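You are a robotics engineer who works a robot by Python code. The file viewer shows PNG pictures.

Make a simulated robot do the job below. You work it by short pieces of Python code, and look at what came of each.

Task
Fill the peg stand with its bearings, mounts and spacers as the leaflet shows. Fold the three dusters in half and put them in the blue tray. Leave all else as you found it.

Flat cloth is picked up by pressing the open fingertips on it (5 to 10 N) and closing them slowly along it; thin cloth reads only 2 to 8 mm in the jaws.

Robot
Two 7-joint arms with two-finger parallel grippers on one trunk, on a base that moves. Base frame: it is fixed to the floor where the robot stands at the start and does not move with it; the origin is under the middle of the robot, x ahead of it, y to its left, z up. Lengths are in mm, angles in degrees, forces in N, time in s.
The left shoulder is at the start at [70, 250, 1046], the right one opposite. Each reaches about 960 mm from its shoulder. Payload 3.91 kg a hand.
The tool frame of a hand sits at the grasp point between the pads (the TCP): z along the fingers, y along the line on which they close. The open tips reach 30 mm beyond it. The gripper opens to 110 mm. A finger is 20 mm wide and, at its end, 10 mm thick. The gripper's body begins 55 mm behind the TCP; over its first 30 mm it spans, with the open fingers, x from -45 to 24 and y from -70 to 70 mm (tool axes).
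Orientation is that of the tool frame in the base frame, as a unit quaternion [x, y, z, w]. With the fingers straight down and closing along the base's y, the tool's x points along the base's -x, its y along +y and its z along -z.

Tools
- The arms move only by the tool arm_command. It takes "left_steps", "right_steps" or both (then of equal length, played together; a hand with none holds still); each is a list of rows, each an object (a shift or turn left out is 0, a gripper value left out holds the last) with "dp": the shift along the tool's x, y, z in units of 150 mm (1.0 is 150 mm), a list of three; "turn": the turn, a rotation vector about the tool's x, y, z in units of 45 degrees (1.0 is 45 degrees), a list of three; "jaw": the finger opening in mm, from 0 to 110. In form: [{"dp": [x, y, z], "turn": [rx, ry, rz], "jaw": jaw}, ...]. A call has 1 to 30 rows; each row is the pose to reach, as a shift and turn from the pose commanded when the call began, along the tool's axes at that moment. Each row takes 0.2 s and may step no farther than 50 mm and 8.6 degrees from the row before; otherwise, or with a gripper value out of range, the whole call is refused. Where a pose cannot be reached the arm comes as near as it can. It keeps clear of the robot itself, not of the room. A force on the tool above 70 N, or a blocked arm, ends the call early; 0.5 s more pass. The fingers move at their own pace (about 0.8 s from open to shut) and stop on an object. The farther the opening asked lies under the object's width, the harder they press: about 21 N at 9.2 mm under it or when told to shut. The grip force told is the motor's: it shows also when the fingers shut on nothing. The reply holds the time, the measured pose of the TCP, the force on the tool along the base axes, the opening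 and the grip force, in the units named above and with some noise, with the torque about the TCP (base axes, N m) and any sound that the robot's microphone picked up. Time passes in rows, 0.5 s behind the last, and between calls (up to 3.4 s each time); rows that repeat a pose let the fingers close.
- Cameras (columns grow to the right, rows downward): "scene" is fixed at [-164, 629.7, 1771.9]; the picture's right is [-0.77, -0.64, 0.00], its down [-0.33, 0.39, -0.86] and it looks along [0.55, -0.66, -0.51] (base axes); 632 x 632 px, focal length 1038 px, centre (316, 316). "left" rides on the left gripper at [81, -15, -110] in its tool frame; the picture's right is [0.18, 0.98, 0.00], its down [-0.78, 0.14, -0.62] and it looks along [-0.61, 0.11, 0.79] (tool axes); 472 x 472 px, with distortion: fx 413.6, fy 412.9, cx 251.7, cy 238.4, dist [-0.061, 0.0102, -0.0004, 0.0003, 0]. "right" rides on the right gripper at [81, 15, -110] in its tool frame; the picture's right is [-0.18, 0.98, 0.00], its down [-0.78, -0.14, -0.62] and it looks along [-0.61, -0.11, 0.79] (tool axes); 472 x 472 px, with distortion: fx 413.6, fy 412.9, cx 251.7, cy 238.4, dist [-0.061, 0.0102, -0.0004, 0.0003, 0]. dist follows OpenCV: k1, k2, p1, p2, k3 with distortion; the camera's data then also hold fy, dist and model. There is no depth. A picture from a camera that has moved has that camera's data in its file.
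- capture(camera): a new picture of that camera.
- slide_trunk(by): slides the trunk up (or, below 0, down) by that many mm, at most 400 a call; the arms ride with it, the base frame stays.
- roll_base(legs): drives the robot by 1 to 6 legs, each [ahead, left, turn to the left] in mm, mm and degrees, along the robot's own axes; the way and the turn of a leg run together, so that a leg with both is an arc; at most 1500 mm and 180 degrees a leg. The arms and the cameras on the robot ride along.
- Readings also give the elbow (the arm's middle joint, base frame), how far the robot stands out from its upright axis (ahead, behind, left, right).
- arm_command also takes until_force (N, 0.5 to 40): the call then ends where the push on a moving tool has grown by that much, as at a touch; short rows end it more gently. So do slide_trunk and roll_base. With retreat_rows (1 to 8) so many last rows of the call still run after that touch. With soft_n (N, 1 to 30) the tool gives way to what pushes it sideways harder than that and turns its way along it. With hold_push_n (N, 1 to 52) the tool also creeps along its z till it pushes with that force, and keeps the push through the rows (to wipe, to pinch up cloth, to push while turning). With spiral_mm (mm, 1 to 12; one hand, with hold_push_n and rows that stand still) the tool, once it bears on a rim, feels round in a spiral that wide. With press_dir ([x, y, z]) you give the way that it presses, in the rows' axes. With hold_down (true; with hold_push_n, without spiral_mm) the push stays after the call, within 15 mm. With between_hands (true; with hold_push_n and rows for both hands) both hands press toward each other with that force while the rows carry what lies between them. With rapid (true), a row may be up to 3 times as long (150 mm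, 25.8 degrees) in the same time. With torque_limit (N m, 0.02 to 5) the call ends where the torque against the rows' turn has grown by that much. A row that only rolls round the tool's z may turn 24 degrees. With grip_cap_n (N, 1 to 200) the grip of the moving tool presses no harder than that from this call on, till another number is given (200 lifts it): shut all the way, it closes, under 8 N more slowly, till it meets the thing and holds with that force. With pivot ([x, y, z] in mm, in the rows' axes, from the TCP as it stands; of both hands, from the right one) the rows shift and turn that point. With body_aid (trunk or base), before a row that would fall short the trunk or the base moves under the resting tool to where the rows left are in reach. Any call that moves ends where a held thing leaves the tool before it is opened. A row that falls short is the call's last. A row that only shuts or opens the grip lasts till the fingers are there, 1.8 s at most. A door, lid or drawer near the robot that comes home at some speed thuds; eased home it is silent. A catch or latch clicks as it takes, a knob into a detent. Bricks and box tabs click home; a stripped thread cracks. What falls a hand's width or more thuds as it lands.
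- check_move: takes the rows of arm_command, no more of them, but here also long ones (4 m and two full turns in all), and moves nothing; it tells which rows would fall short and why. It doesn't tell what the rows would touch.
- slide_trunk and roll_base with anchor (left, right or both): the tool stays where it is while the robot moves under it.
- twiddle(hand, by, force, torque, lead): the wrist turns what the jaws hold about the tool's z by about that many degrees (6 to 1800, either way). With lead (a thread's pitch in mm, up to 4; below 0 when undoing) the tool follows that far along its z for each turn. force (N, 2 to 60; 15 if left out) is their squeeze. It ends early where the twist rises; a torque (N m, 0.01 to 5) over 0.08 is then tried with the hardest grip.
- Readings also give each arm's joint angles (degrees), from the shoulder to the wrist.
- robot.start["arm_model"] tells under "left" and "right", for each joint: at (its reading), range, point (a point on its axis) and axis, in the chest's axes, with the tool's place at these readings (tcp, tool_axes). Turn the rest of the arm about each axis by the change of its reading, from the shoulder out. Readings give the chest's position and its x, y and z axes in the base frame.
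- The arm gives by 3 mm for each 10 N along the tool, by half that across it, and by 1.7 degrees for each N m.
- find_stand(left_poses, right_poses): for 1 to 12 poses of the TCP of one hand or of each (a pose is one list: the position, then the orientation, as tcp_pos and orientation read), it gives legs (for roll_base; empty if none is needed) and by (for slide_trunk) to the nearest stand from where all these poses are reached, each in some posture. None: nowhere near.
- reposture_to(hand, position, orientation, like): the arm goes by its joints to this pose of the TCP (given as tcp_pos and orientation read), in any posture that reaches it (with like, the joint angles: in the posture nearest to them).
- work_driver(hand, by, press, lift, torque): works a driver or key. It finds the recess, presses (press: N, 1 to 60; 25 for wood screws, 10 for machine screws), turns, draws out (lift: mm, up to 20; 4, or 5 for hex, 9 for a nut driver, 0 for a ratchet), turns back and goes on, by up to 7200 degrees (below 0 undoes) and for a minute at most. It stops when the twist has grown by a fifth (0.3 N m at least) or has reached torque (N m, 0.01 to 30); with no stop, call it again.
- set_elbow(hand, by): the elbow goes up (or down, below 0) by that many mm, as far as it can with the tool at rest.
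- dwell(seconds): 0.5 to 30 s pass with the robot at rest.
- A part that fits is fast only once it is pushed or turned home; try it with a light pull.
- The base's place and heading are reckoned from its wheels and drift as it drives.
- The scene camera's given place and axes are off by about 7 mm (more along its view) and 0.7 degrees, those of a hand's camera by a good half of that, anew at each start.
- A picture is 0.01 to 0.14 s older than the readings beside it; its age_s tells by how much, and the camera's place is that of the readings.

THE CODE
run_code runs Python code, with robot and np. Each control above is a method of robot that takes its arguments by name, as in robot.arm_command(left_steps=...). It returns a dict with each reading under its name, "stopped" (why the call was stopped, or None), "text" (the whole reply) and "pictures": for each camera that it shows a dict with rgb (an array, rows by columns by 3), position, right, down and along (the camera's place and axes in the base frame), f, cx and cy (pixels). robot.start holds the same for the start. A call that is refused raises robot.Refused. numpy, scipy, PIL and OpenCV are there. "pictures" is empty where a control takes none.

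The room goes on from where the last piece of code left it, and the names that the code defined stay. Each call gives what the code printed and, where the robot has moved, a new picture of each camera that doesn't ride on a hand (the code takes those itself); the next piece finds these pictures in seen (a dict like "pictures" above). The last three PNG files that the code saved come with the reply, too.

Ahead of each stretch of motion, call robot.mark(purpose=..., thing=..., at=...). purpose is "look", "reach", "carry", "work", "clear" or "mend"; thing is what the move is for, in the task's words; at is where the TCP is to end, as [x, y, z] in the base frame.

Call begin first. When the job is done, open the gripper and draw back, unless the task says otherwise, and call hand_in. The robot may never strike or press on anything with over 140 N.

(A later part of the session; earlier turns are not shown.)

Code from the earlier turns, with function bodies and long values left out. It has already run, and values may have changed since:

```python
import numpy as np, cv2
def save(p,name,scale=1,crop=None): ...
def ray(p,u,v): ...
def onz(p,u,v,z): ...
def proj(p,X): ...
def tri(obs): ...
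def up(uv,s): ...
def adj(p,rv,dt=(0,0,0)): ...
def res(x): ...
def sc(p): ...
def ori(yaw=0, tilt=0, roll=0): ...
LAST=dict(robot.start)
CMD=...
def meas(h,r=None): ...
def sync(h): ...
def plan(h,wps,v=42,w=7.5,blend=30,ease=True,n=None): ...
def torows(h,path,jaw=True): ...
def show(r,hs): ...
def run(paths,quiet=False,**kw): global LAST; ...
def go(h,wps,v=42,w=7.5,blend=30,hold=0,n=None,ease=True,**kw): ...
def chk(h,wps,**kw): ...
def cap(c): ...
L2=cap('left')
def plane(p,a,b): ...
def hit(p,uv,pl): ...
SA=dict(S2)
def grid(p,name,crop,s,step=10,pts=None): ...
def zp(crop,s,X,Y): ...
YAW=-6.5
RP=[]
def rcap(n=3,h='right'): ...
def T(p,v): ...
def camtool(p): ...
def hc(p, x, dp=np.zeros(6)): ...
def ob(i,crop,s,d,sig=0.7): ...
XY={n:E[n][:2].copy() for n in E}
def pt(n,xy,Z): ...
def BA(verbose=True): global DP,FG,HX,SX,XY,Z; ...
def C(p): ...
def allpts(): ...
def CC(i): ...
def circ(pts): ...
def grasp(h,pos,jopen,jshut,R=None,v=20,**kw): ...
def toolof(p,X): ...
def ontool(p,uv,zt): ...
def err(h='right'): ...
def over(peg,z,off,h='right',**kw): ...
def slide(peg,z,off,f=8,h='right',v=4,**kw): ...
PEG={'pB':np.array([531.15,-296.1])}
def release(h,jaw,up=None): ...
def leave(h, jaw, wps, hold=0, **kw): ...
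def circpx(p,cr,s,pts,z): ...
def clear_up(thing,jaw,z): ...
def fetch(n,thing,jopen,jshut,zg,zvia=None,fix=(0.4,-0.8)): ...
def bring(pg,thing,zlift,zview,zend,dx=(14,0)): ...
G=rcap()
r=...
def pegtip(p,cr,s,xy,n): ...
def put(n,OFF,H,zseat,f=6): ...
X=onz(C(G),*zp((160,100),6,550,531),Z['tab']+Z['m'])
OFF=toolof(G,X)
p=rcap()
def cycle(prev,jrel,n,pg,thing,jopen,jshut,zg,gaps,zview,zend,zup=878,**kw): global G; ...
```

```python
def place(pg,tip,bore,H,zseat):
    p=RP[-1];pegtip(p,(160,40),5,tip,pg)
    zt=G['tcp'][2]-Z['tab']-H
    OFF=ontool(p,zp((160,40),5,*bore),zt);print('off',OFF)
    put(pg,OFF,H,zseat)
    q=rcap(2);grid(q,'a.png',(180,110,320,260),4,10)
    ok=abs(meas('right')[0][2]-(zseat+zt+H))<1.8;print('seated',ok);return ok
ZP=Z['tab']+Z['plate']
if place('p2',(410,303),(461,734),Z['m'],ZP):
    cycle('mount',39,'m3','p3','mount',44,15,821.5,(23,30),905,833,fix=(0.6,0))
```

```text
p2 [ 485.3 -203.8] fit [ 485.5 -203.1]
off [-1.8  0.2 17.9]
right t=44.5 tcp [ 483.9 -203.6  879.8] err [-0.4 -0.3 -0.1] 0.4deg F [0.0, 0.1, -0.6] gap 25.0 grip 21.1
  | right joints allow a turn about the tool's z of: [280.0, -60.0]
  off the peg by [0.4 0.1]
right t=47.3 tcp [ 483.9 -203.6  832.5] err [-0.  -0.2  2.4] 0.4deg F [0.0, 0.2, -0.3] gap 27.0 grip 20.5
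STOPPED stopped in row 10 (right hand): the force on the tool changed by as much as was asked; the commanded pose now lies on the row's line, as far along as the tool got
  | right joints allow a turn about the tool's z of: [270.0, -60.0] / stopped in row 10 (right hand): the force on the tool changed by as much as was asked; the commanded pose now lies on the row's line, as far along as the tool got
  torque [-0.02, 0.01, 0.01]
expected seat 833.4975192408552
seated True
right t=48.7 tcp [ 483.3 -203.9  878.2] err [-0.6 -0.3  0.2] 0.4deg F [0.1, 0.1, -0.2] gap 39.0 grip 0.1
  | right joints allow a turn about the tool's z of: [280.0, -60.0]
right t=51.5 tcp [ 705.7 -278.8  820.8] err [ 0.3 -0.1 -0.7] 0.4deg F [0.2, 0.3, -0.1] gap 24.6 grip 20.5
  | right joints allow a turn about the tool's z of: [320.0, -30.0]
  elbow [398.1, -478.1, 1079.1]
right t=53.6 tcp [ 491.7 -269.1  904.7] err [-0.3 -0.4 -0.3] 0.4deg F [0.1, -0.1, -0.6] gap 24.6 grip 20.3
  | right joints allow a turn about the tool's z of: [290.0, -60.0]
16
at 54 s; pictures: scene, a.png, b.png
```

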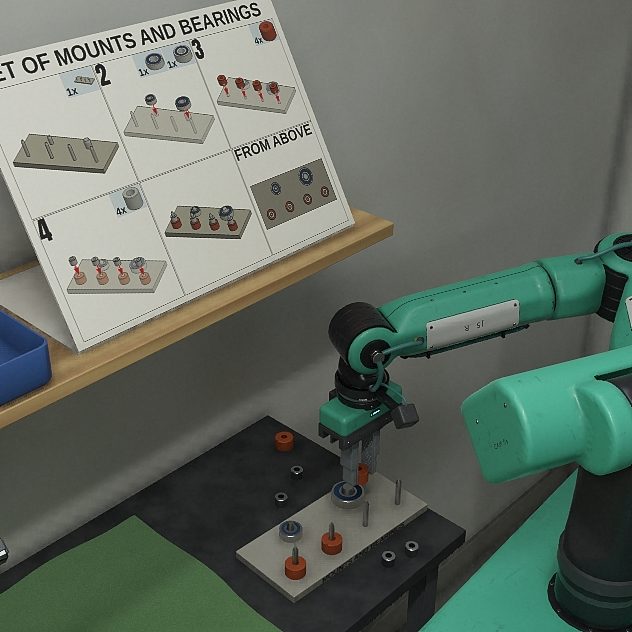

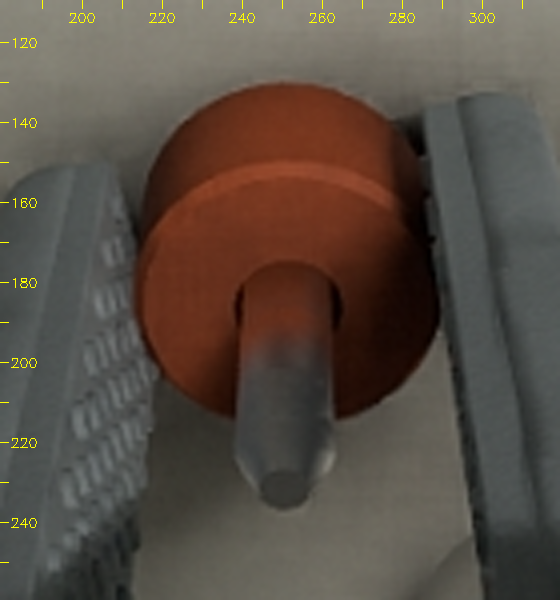

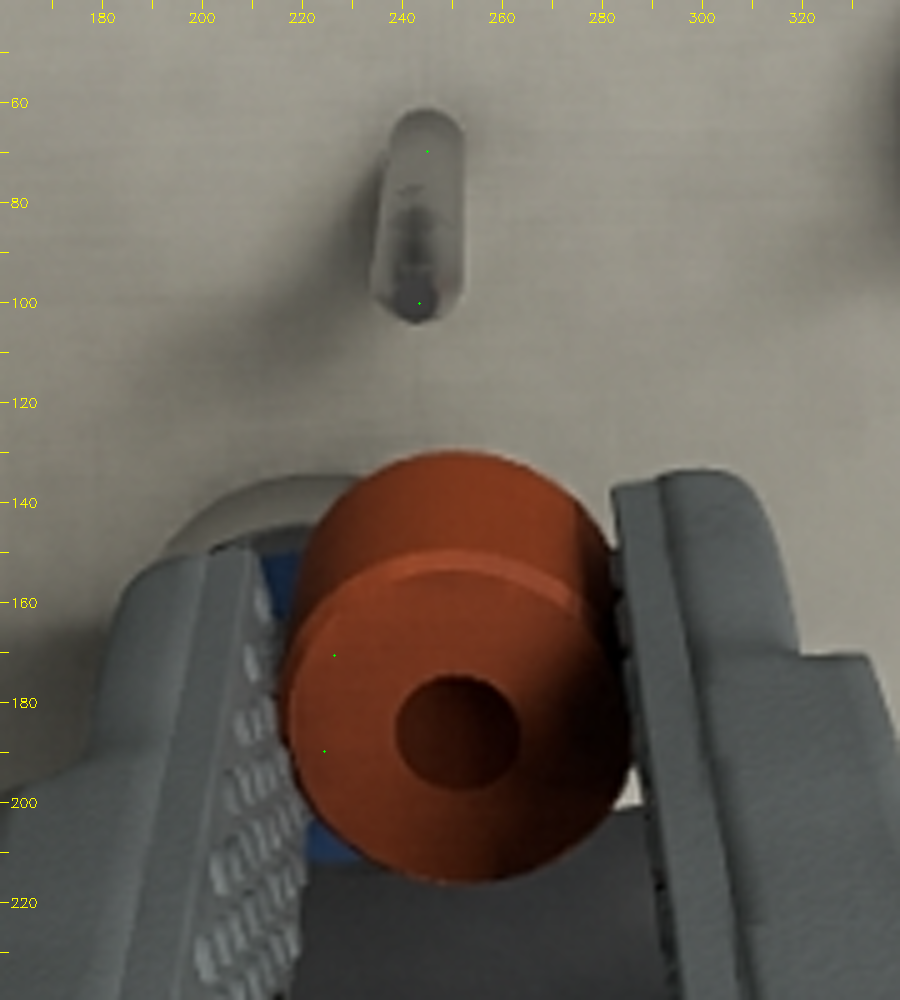

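```python
if place('p3',(417,301),(458,733),Z['m'],ZP):
    cycle('mount',39,'m4','p4','mount',44,15,821.5,(23,30),905,833,fix=(0.6,0.2))
```

```text
p3 [ 477.8 -268.7] fit [ 478.  -268.7]
off [-1.   0.  16.8]
right t=54.6 tcp [ 476.5 -268.2  879.5] err [-0.8 -0.1 -0.2] 0.4deg F [0.4, 0.2, -0.5] gap 24.6 grip 20.6
  | right joints allow a turn about the tool's z of: [280.0, -60.0]
  off the peg by [-0.4  0.3]
right t=57.7 tcp [ 477.1 -268.7  831.8] err [-0.6 -0.3  2.7] 0.3deg F [0.2, 0.5, -0.5] gap 26.7 grip 20.8
STOPPED stopped in row 11 (right hand): the force on the tool changed by as much as was asked; the commanded pose now lies on the row's line, as far along as the tool got
  | right joints allow a turn about the tool's z of: [280.0, -60.0] / stopped in row 11 (right hand): the force on the tool changed by as much as was asked; the commanded pose now lies on the row's line, as far along as the tool got
  torque [-0.07, 0.02, 0.01]
expected seat 832.3975192408552
seated True
right t=59.7 tcp [ 477.4 -267.9  878. ] err [0.3 0.8 0. ] 0.2deg F [0.1, 0.2, -0.7] gap 38.7 grip 0.0
  | right joints allow a turn about the tool's z of: [280.0, -60.0]
right t=62.7 tcp [ 691.1 -340.6  821.6] err [0.6 1.2 0.1] 0.1deg F [0.2, -0.1, -0.4] gap 25.0 grip 21.1
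  | right joints allow a turn about the tool's z of: [320.0, -30.0]
  elbow [368.1, -515.1, 1079.0]
right t=64.8 tcp [ 485.2 -334.   904.5] err [ 0.9 -0.  -0.5] 0.3deg F [0.2, 0.1, -0.5] gap 25.0 grip 21.1
  | right joints allow a turn about the tool's z of: [290.0, -50.0]
19
at 65 s; pictures: scene, a.png, b.png
```

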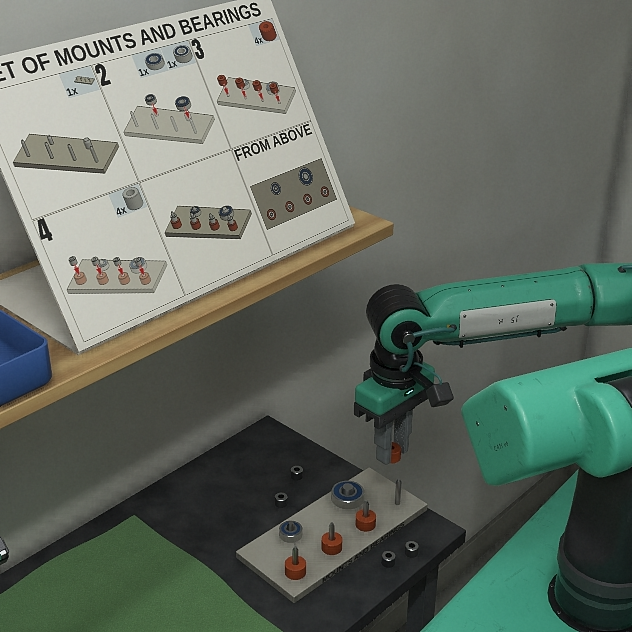

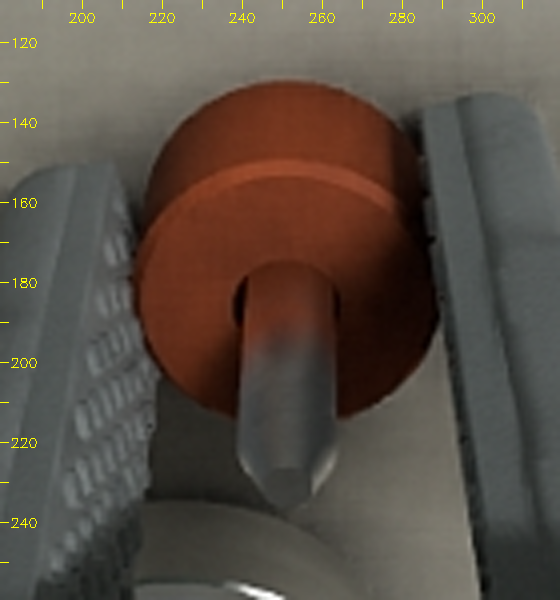

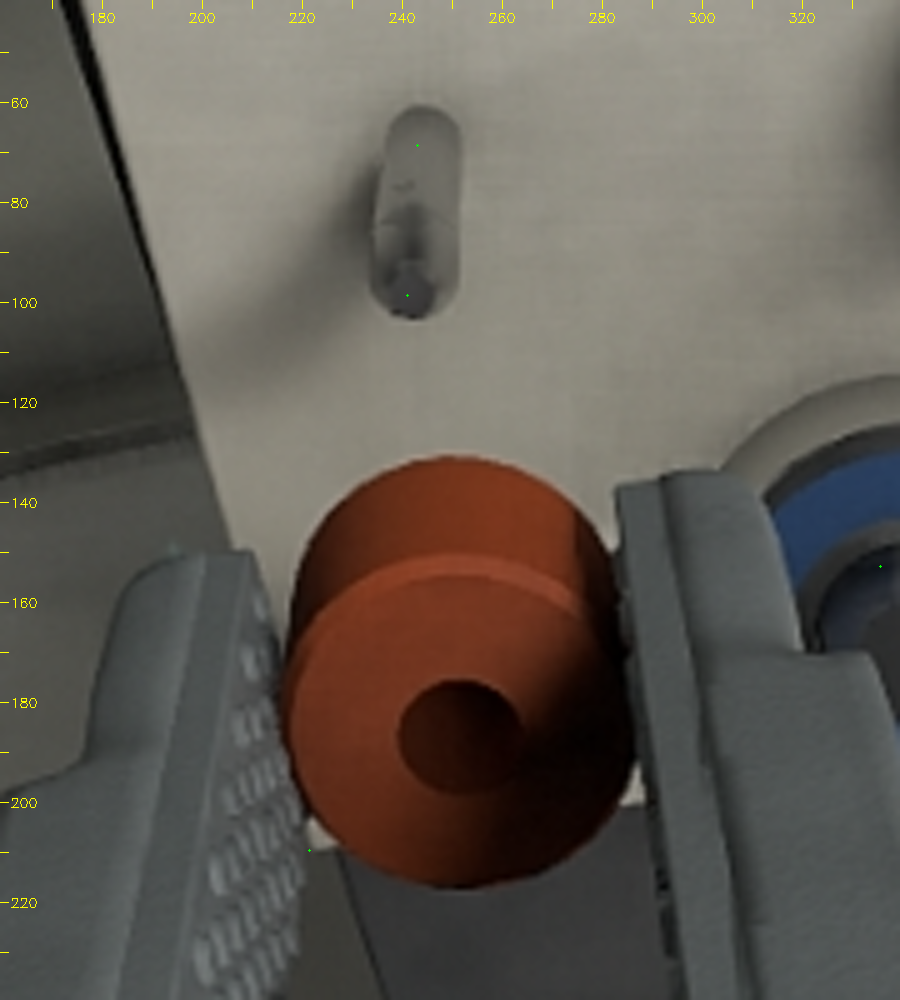

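```python
def fetch(n,thing,jopen,jshut,zg,zvia=None,fix=(0.4,-0.8),yaw=YAW):
    t=XY[n]+np.array(fix);c=CMD['right'][0];R=ori(yaw)
    robot.mark(purpose='reach',thing=thing,at=[*XY[n],zg])
    path=plan('right',[((*t,zvia or 858),R,jopen),((*t,zg+8),)],blend=25)
    path+=[(np.r_[t,zg+2],R,jopen),(np.r_[t,zg],R,jopen),(np.r_[t,zg],R,jopen),(np.r_[t,zg],R,jshut),(np.r_[t,zg],R,jshut)]
    r=run({'right':path});print('  elbow',r['right_elbow']);return r
def bring(pg,thing,zlift,zview,zend,dx=(0,0)):
    c=CMD['right'][0];t=PEG[pg]+np.array(dx)
    robot.mark(purpose='carry',thing=thing,at=[*PEG[pg],zend])
    return go('right',[((*c[:2],zlift),),((*t,zview),ori(YAW))],hold=1,blend=24)
if place('p4',(413,297),(461,737),Z['m'],ZP):
    cycle('mount',39,'s4','p4','spacer',31,6,819,(14,20),905,849,zup=880,fix=(-0.3,0.3),yaw=28,zvia=876)
```

```text
p4 [ 470.6 -333.5] fit [ 470.3 -334. ]
off [-1.6  0.2 17.6]
right t=65.8 tcp [ 468.7 -333.2  879.9] err [ 0.5  0.3 -0.8] 0.3deg F [0.3, 0.2, -0.4] gap 25.0 grip 20.7
  | right joints allow a turn about the tool's z of: [290.0, -50.0]
  off the peg by [-0.3  0.3]
right t=68.5 tcp [ 469.1 -333.4  831.6] err [0.6 0.4 1.1] 0.3deg F [-2.2, -1.2, 4.1] gap 27.0 grip 21.2
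  | right joints allow a turn about the tool's z of: [290.0, -50.0]
  torque [0.04, 0.03, 0.03]
expected seat 833.1975192408553
seated True
right t=70.3 tcp [ 468.9 -333.3  879.8] err [ 0.4  0.5 -0.2] 0.3deg F [0.1, 0.0, -0.4] gap 39.0 grip 0.1
  | right joints allow a turn about the tool's z of: [290.0, -50.0]
right t=73.2 tcp [ 404.2 -273.7  818.2] err [ 0.8  0.1 -0.8] 0.1deg F [0.2, 0.1, -0.2] gap 17.0 grip 20.9
  | right joints allow a turn about the tool's z of: [310.0, -30.0]
  elbow [251.9, -605.0, 1078.1]
right t=75.1 tcp [ 471.6 -333.   904.6] err [ 1.   0.5 -0.4] 0.4deg F [-0.1, 0.1, -0.6] gap 17.0 grip 20.6
  | right joints allow a turn about the tool's z of: [290.0, -50.0]
22
at 75 s; pictures: scene, a.png, b.png
```

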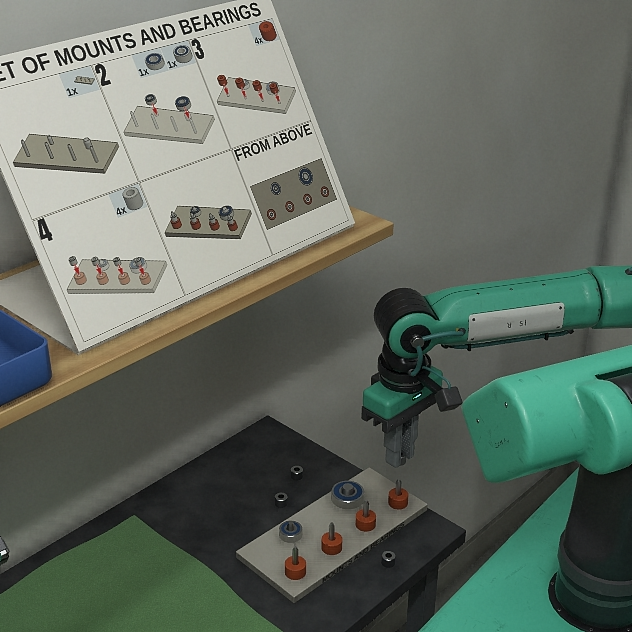

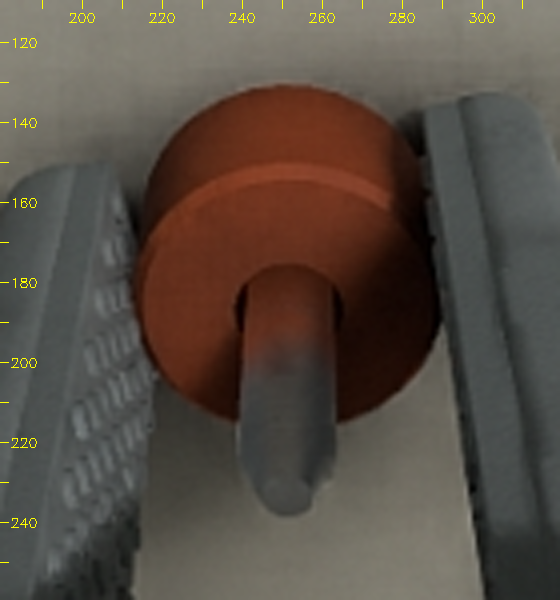

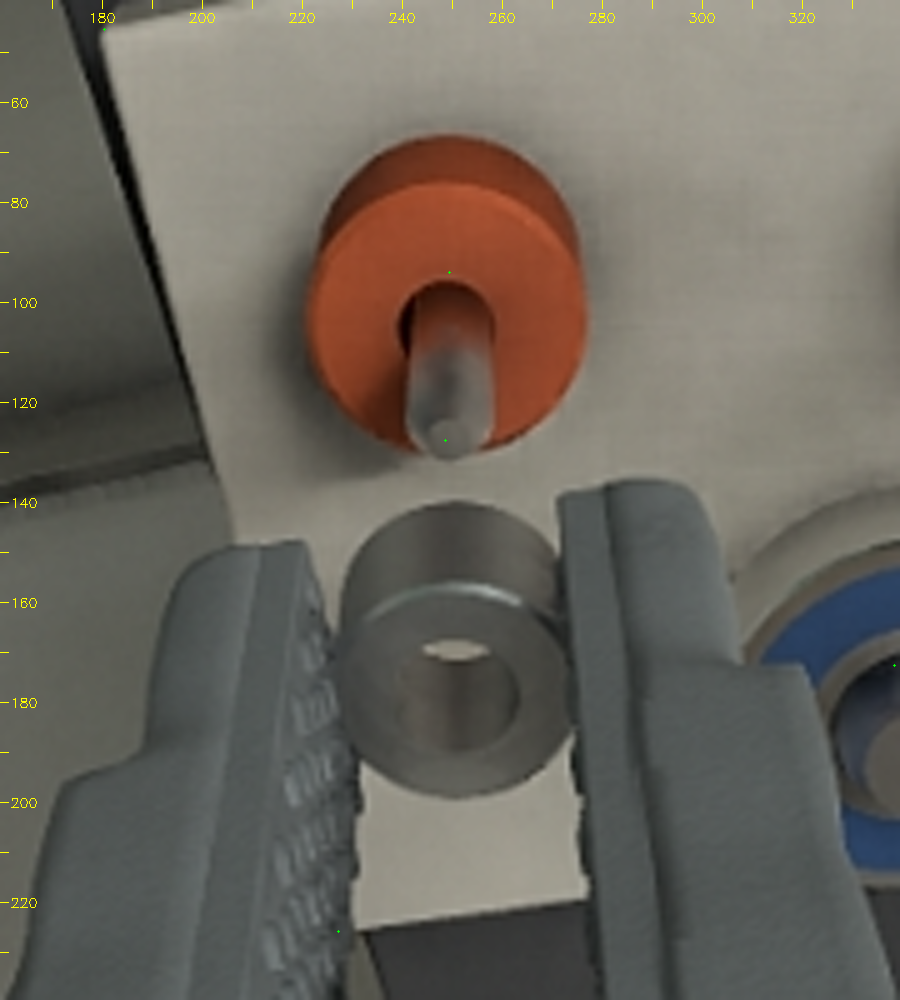

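```python
ZM=ZP+Z['m']-0.6
if place('p4',(449,439),(457,697),Z['s'],ZM):
    cycle('spacer',29,'s3','p3','spacer',31,6,819,(14,20),906,849,zup=880,fix=(-0.3,0),zvia=878)
```

```text
p4 [ 470.3 -333.6] fit [ 470.3 -334. ]
off [ 1.   0.3 18.9]
right t=76.1 tcp [ 470.5 -333.6  876.2] err [ 0.2  0.8 -1. ] 0.4deg F [0.0, 0.4, -0.5] gap 17.0 grip 20.9
  | right joints allow a turn about the tool's z of: [290.0, -50.0]
  off the peg by [-0.8  0.3]
right t=78.2 tcp [ 472.2 -334.4  848.3] err [1.1 0.3 3.2] 0.3deg F [-0.7, 1.2, -0.9] gap 17.0 grip 21.2
STOPPED stopped in row 7 (right hand): the force on the tool changed by as much as was asked; the commanded pose now lies on the row's line, as far along as the tool got
  | right joints allow a turn about the tool's z of: [290.0, -50.0] / stopped in row 7 (right hand): the force on the tool changed by as much as was asked; the commanded pose now lies on the row's line, as far along as the tool got
  torque [0.02, -0.02, 0.02]
expected seat 847.5947994434188
seated True
right t=79.6 tcp [ 472.3 -333.7  879.5] err [ 0.1  0.7 -0.5] 0.5deg F [-0.3, 0.1, -0.5] gap 29.0 grip 0.0
  | right joints allow a turn about the tool's z of: [290.0, -50.0]
right t=81.8 tcp [ 416.4 -239.4  818.6] err [-0.2 -0.4 -0.4] 0.3deg F [-0.1, -0.1, -0.6] gap 17.0 grip 20.7
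  | right joints allow a turn about the tool's z of: [270.0, -70.0]
  elbow [291.9, -581.1, 1084.9]
right t=83.2 tcp [ 477.7 -268.8  906.3] err [-0.1 -0.1  0.3] 0.3deg F [-0.1, 0.1, -0.5] gap 17.0 grip 20.9
  | right joints allow a turn about the tool's z of: [290.0, -60.0]
25
at 83 s; pictures: scene, a.png, b.png
```

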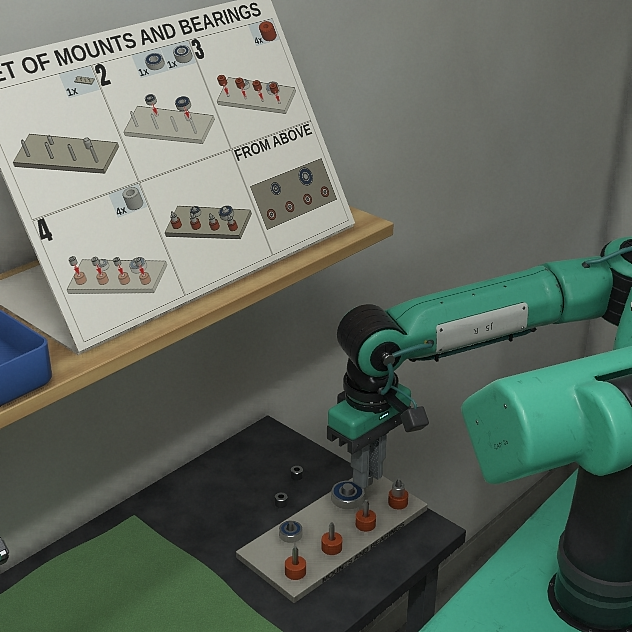

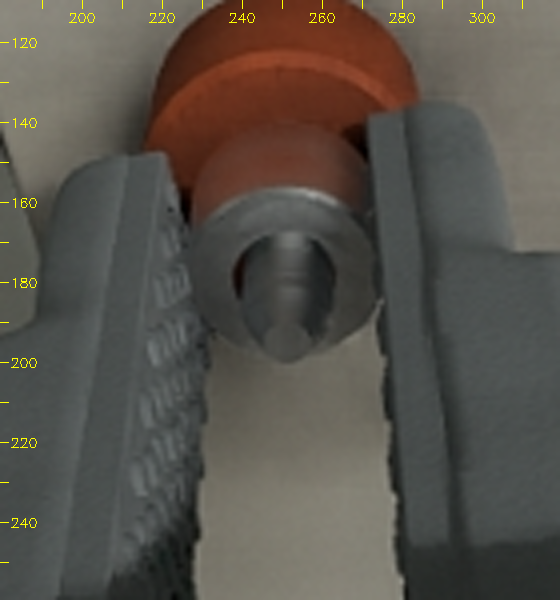

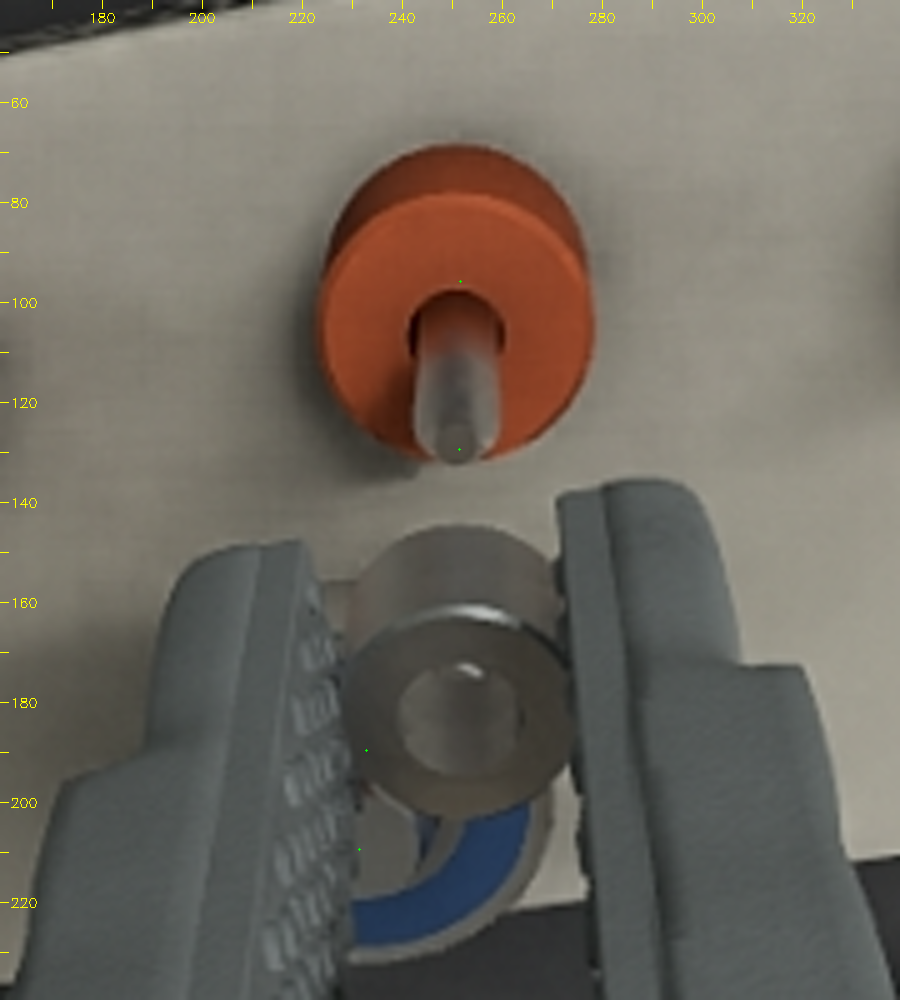

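```python
if place('p3',(456,443),(461,719),Z['s'],ZM+.4):
    cycle('spacer',29,'s2','p2','spacer',31,6,819,(14,20),906,849,zup=880,fix=(0.5,0.2),zvia=862)
```

```text
p3 [ 477.4 -268.8] fit [ 478.  -268.7]
off [-0.9  0.2 19.3]
right t=84.2 tcp [ 476.7 -269.   876.8] err [ 0.  -0.2 -0.1] 0.2deg F [0.1, 0.2, -0.7] gap 17.0 grip 21.2
  | right joints allow a turn about the tool's z of: [280.0, -60.0]
  off the peg by [ 0.2 -0.1]
right t=86.4 tcp [ 476.1 -268.5  848.6] err [-0.4  0.2  3.6] 0.2deg F [0.1, 0.1, -0.7] gap 17.0 grip 20.8
STOPPED stopped in row 7 (right hand): the force on the tool changed by as much as was asked; the commanded pose now lies on the row's line, as far along as the tool got
  | right joints allow a turn about the tool's z of: [280.0, -60.0] / stopped in row 7 (right hand): the force on the tool changed by as much as was asked; the commanded pose now lies on the row's line, as far along as the tool got
  torque [0.0, 0.0, 0.01]
expected seat 848.3947994434187
seated True
right t=87.8 tcp [ 476.2 -268.8  880. ] err [ 0.1 -0.3  0. ] 0.2deg F [0.0, 0.3, -0.7] gap 29.0 grip 0.0
  | right joints allow a turn about the tool's z of: [280.0, -60.0]
right t=90.4 tcp [ 628.5 -298.5  818.6] err [ 0.3  0.1 -0.4] 0.1deg F [0.1, 0.2, -0.1] gap 17.0 grip 21.1
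  | right joints allow a turn about the tool's z of: [300.0, -40.0]
  elbow [348.9, -535.1, 1082.9]
right t=92.4 tcp [ 485.2 -203.3  906.1] err [-0.1  0.5  0.1] 0.3deg F [0.2, 0.3, -0.7] gap 17.0 grip 20.9
  | right joints allow a turn about the tool's z of: [280.0, -60.0]
28
at 92 s; pictures: scene, a.png, b.png
```

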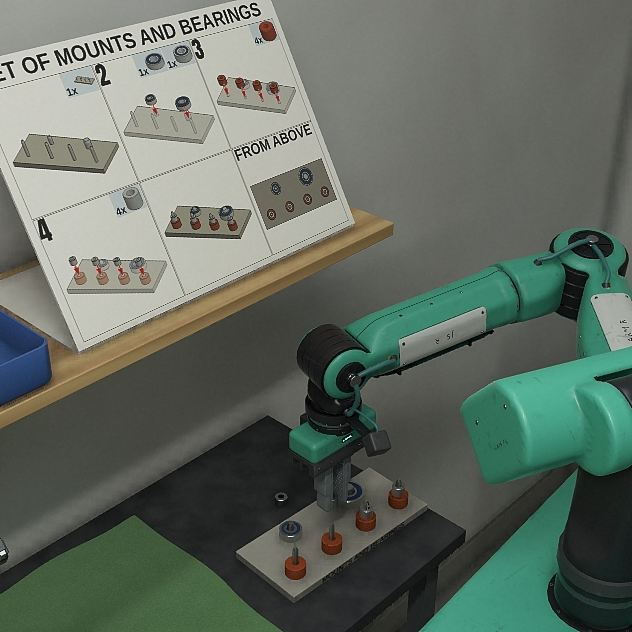

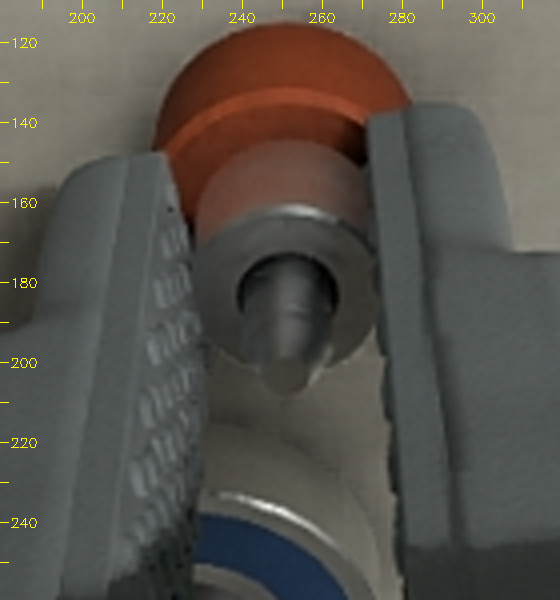

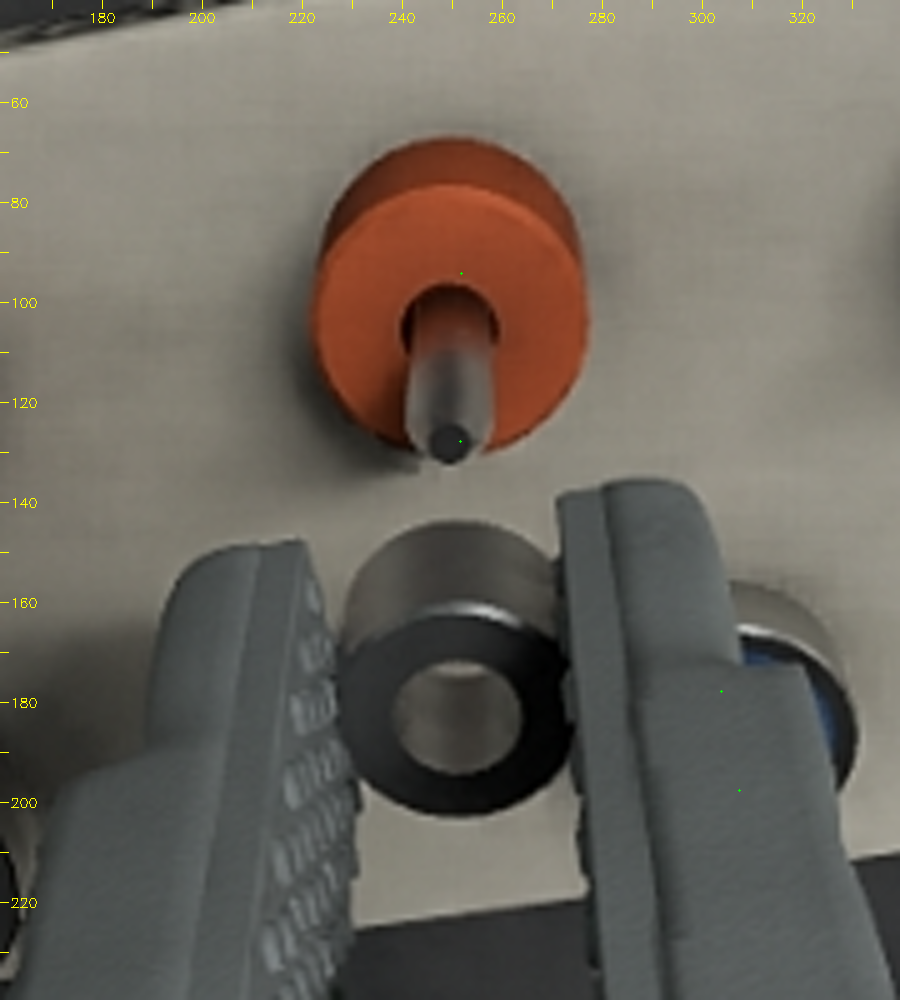

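```python
if place('p2',(449,443),(458,717),Z['s'],ZM+.4):
    cycle('spacer',29,'s1','p1','spacer',31,6,819,(14,20),906,849,zup=880,fix=(0.6,0),zvia=866)
```

```text
p2 [ 485.4 -204.1] fit [ 485.5 -203.1]
off [-1.3  0.1 19.3]
right t=93.6 tcp [ 484.3 -204.   877.1] err [ 0.1  0.4 -0. ] 0.2deg F [0.2, 0.3, -0.8] gap 17.0 grip 20.7
  | right joints allow a turn about the tool's z of: [280.0, -60.0]
  off the peg by [ 0.2 -0. ]
right t=95.7 tcp [ 484.5 -204.5  847.7] err [ 0.5 -0.1  2.8] 0.2deg F [0.0, 0.0, -0.6] gap 17.0 grip 20.8
STOPPED stopped in row 7 (right hand): the force on the tool changed by as much as was asked; the commanded pose now lies on the row's line, as far along as the tool got
  | right joints allow a turn about the tool's z of: [270.0, -60.0] / stopped in row 7 (right hand): the force on the tool changed by as much as was asked; the commanded pose now lies on the row's line, as far along as the tool got
  torque [0.02, 0.0, 0.02]
expected seat 848.3947994434187
seated True
right t=97.3 tcp [ 484.1 -204.4  879.9] err [-0.4  0.1 -0.1] 0.4deg F [-0.1, 0.1, -0.4] gap 29.0 grip 0.1
  | right joints allow a turn about the tool's z of: [280.0, -60.0]
right t=99.7 tcp [ 605.7 -236.8  819. ] err [-0.2  0.9  0. ] 0.3deg F [-0.1, 0.2, -0.6] gap 16.8 grip 20.9
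  | right joints allow a turn about the tool's z of: [290.0, -50.0]
  elbow [367.9, -515.0, 1082.1]
right t=101.8 tcp [ 492.3 -139.5  905.9] err [-0.4 -0.4 -0.1] 0.3deg F [0.2, 0.1, -0.5] gap 16.8 grip 21.5
  | right joints allow a turn about the tool's z of: [290.0, -70.0]
31
at 102 s; pictures: scene, a.png, b.png
```

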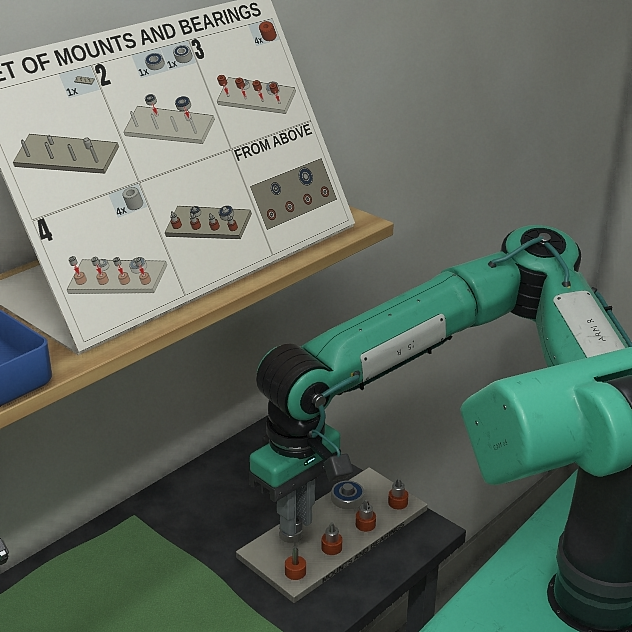

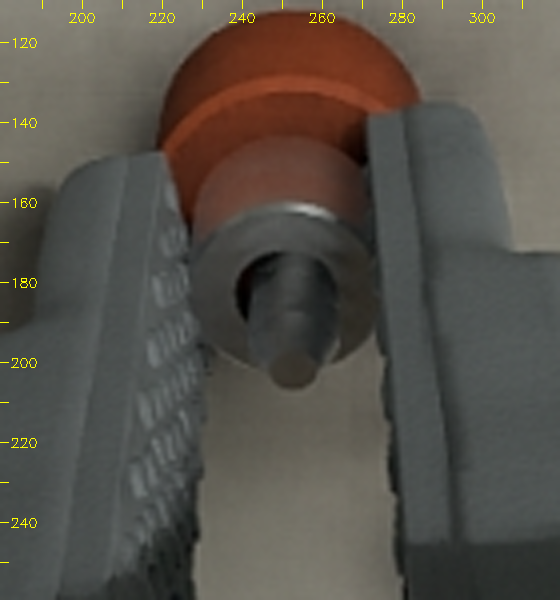

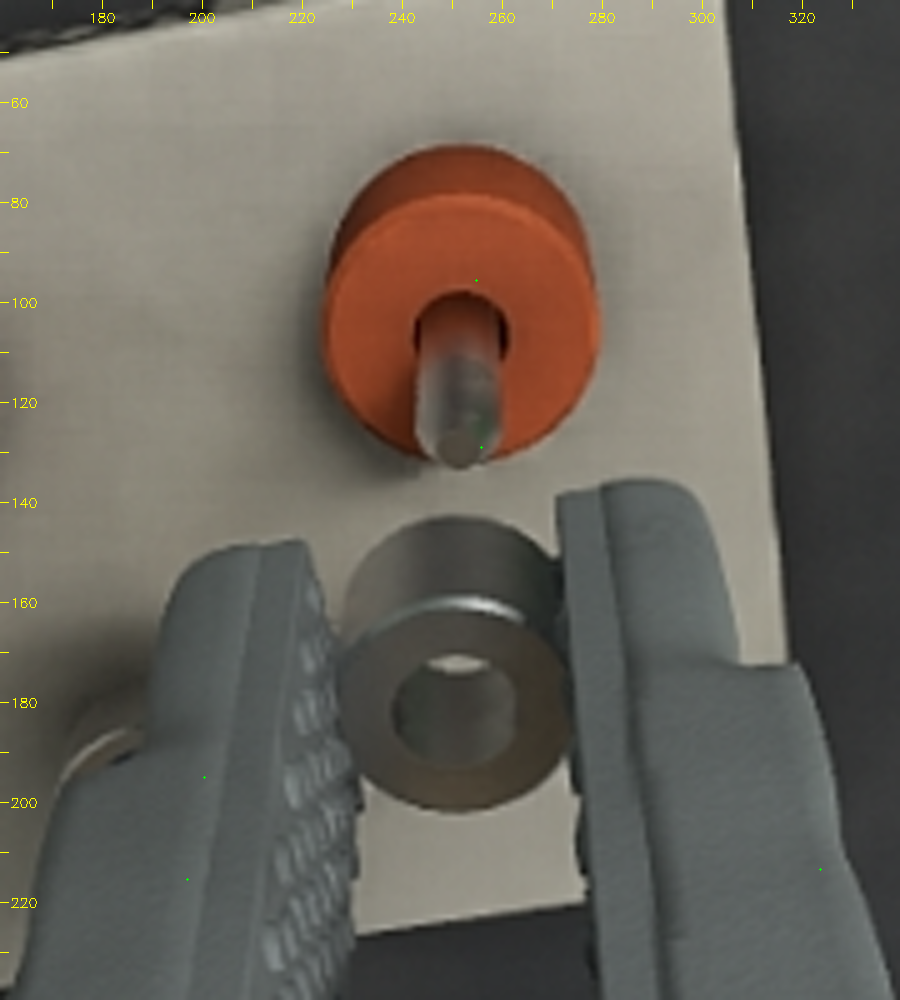

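```python
if place('p1',(459,446),(455,712),Z['s'],ZM+.2):
    clear_up('spacer',29,900)
    p=rcap();grid(p,'b.png',(0,0,472,320),3,20)
print(LAST['text'])
```

```text
p1 [ 492.6 -139.1] fit [ 493.3 -137.2]
off [-0.8 -0.2 19.7]
right t=102.9 tcp [ 491.8 -138.   877.1] err [-0.4  0.4 -0.6] 0.2deg F [0.1, 0.2, -0.4] gap 16.8 grip 20.9
  | right joints allow a turn about the tool's z of: [280.0, -70.0]
  off the peg by [-0.   0.8]
right t=105.1 tcp [ 492.3 -138.4  848. ] err [0.  0.9 2.3] 0.2deg F [0.4, 0.0, -0.7] gap 16.8 grip 21.0
STOPPED stopped in row 7 (right hand): the force on the tool changed by as much as was asked; the commanded pose now lies on the row's line, as far along as the tool got
  | right joints allow a turn about the tool's z of: [270.0, -70.0] / stopped in row 7 (right hand): the force on the tool changed by as much as was asked; the commanded pose now lies on the row's line, as far along as the tool got
  torque [-0.01, 0.02, 0.02]
expected seat 848.5947994434188
seated True
right t=106.6 tcp [ 491.9 -138.9  899.7] err [-0.4 -0.5 -0.3] 0.3deg F [0.0, 0.2, -0.5] gap 28.8 grip 0.1
  | right joints allow a turn about the tool's z of: [290.0, -70.0]
clock: 106.6
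left_tcp_pos: [398.9, 402.2, 1220.2]
left_orientation: [0.084, 0.951, -0.028, 0.298]
left_wrist_force: [1.2, 0.1, 0.4]
left_wrist_torque: [-0.01, 0.18, -0.02]
left_finger_gap: 110.1
left_grasp_force: 0.1
left_joint angles: [135.2, 78.4, -77.2, 117.8, 107.9, -105.5, 35.0]
left_elbow: [136.9, 637.8, 1118.9]
right_tcp_pos: [491.9, -138.9, 899.7]
right_orientation: [0.056, 0.998, 0.001, -0.002]
right_wrist_force: [0.0, 0.2, -0.5]
right_wrist_torque: [-0.03, 0.01, 0.01]
right_finger_gap: 28.8
right_grasp_force: 0.1
right_joint angles: [106.3, 39.9, -101.8, 117.3, -79.4, 83.1, -98.2]
right_elbow: [378.0, -490.9, 1131.0]
right joints allow a turn about the tool's z of: [290.0, -70.0]
trunk travel left (down, up): [-480.0, 460.0]
robot x, y, heading: [-0.6, -0.6, -0.0]
stands out: [540.0, 290.0, 710.0, 560.0]
chest position: [3.0, 0.7, 1044.9]
chest axes: [[1.0, 0.0, -0.003], [-0.0001, 1.0, -0.0009], [0.003, 0.0009, 1.0]]
at 107 s; pictures: scene, a.png, b.png
```

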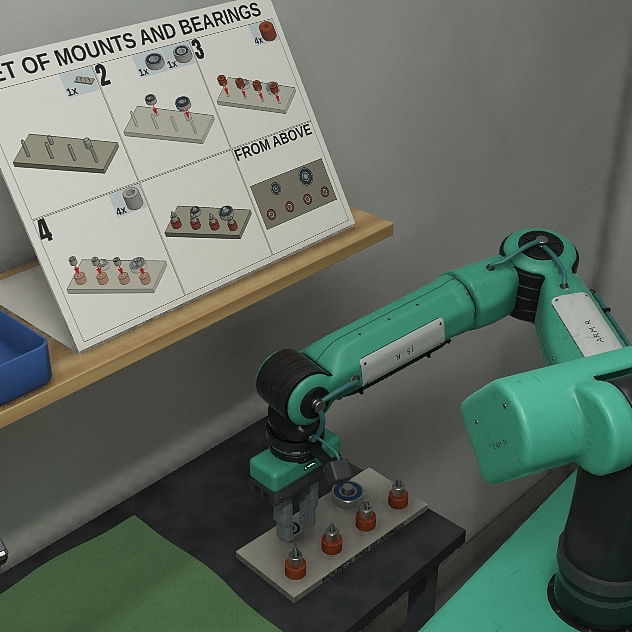

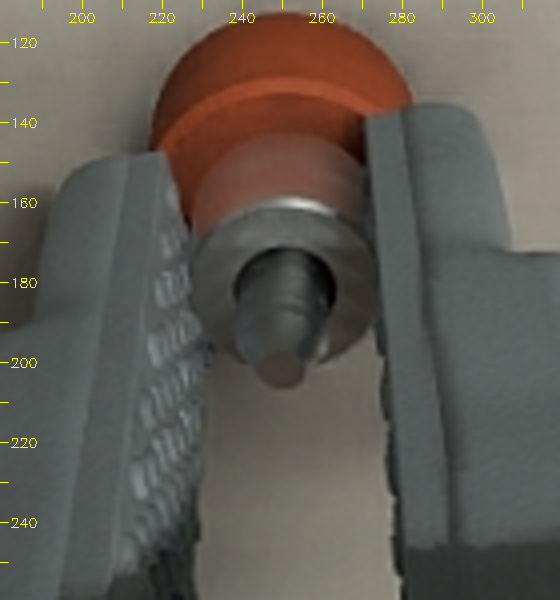

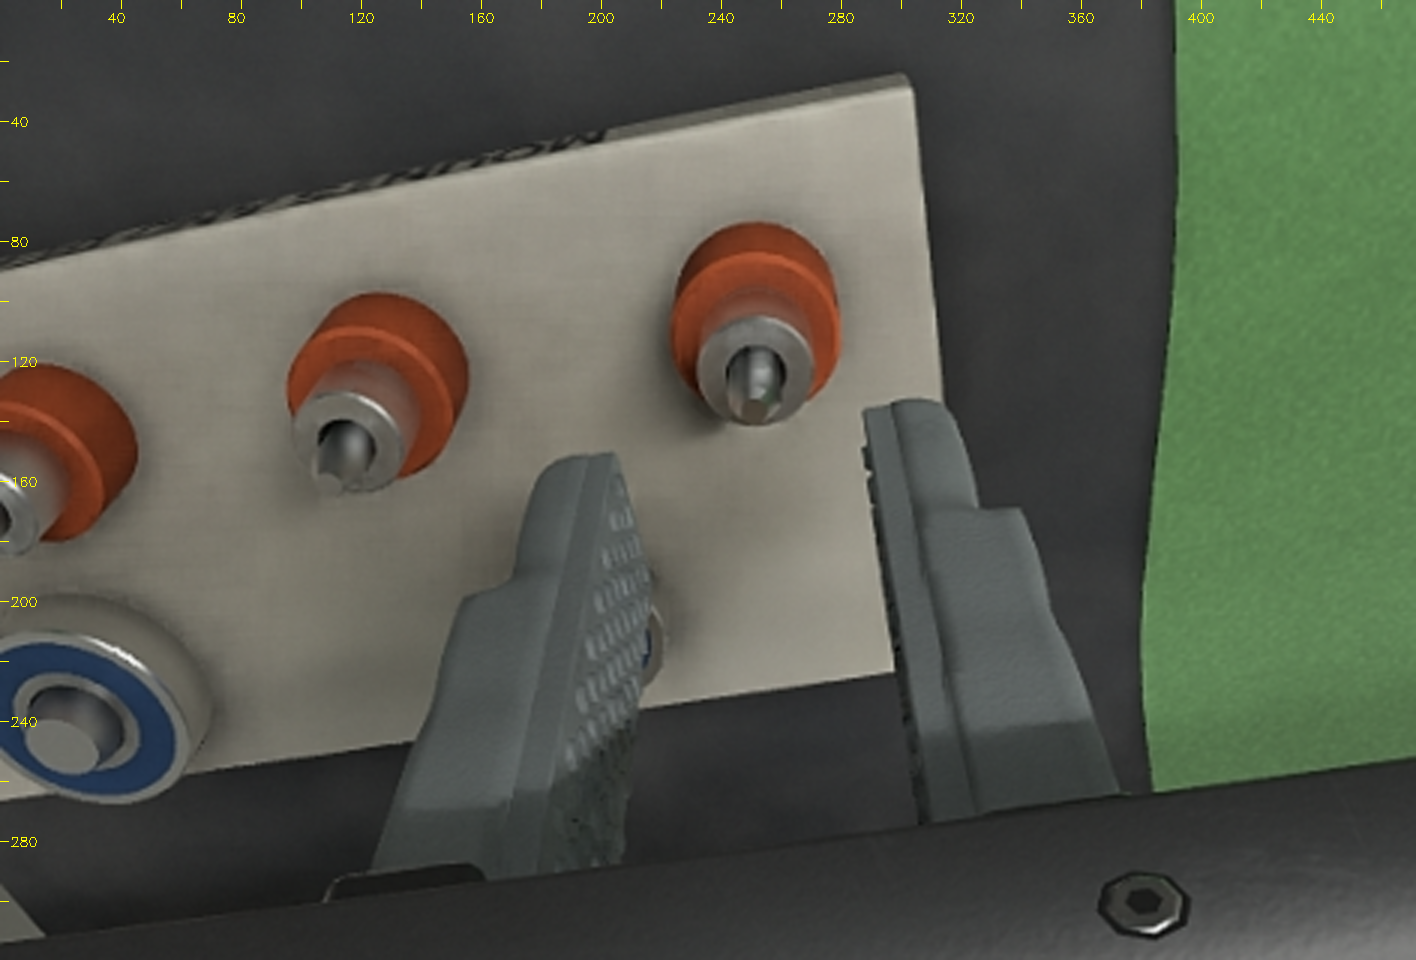

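```python
SS=adj(SA,SX[:3],SX[3:])
# left camera: mounting fix from its fingertips
def withpose(p,t,q):
    p=dict(p);p['tcp']=np.array(t,float);p['R']=q;return p
Lnow=rcap(3,'left')
grid(Lnow,'a.png',(60,110,160,200),8,10);grid(Lnow,'b.png',(360,160,460,250),8,10)
pl=None
for nm,sa,sb,la,lb in [('top',(394,224),(0,412),(67,258),(376,291))]:
    pl=plane(SS,sa,sb);pl2=plane(L2,la,lb)
    print(nm,hit(L2,la,pl),hit(L2,lb,pl),hit(SS,sa,pl2),hit(SS,sb,pl2))
for z in(1197,):
    for n,uv in dict(shelf_r=(394,224),shelf_l=(0,412),back1=(0,274),back2=(34,261),leaf_l=(79,352),leaf_r=(354,223),leafbase=(0,304),tray_b=(51,378),tray_b2=(0,405)).items(): print(n,onz(SS,*uv,z))
    print('tray left',onz(L2,338,297,z),onz(L2,300,290,z),onz(L2,70,265,z))
for z in(1235,1245,1255): print(z,onz(SS,47,340,z),onz(SS,0,309,z),onz(SS,0,365,z))
grid(SS,'c.png',(0,240,120,440),6,10)
print(onz(SS,500,548,250),onz(SS,578,470,250),onz(SS,420,628,250),onz(SS,500,548,350),onz(SS,578,470,350))
```

```text
top [ 579.1  246.3 1197.5] [ 601.3  494.6 1194.9] [ 523.9 -371.8 1203.9] [ 574.2  191.9 1198. ]
shelf_r [ 532.2 -383.9 1197. ]
shelf_l [ 575.6  191.2 1197. ]
back1 [ 806.7   24.  1197. ]
back2 [ 803.1  -22.1 1197. ]
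leaf_l [ 601.5   75.2 1197. ]
leaf_r [ 573.6 -353.1 1197. ]
leafbase [ 747.4   66.9 1197. ]
tray_b [ 584.9  124.1 1197. ]
tray_b2 [ 585.1  184.3 1197. ]
tray left [ 631.7  469.2 1197. ] [ 616.5  434.4 1197. ] [ 608.1  235.2 1197. ]
1235 [ 592.5  117.1 1235. ] [ 678.7  109.8 1235. ] [ 590.3  173.7 1235. ]
1245 [ 578.4  126.5 1245. ] [ 663.   119.3 1245. ] [ 576.3  182.1 1245. ]
1255 [ 564.4  135.9 1255. ] [ 647.4  128.9 1255. ] [ 562.3  190.4 1255. ]
[ 574.4 -891.9  250. ] [  569.  -1232.5   250. ] [ 579.  -602.8  250. ] [ 526.1 -792.5  350. ] [  521.1 -1110.7   350. ]
at 107 s; pictures: a.png, b.png, c.png
```

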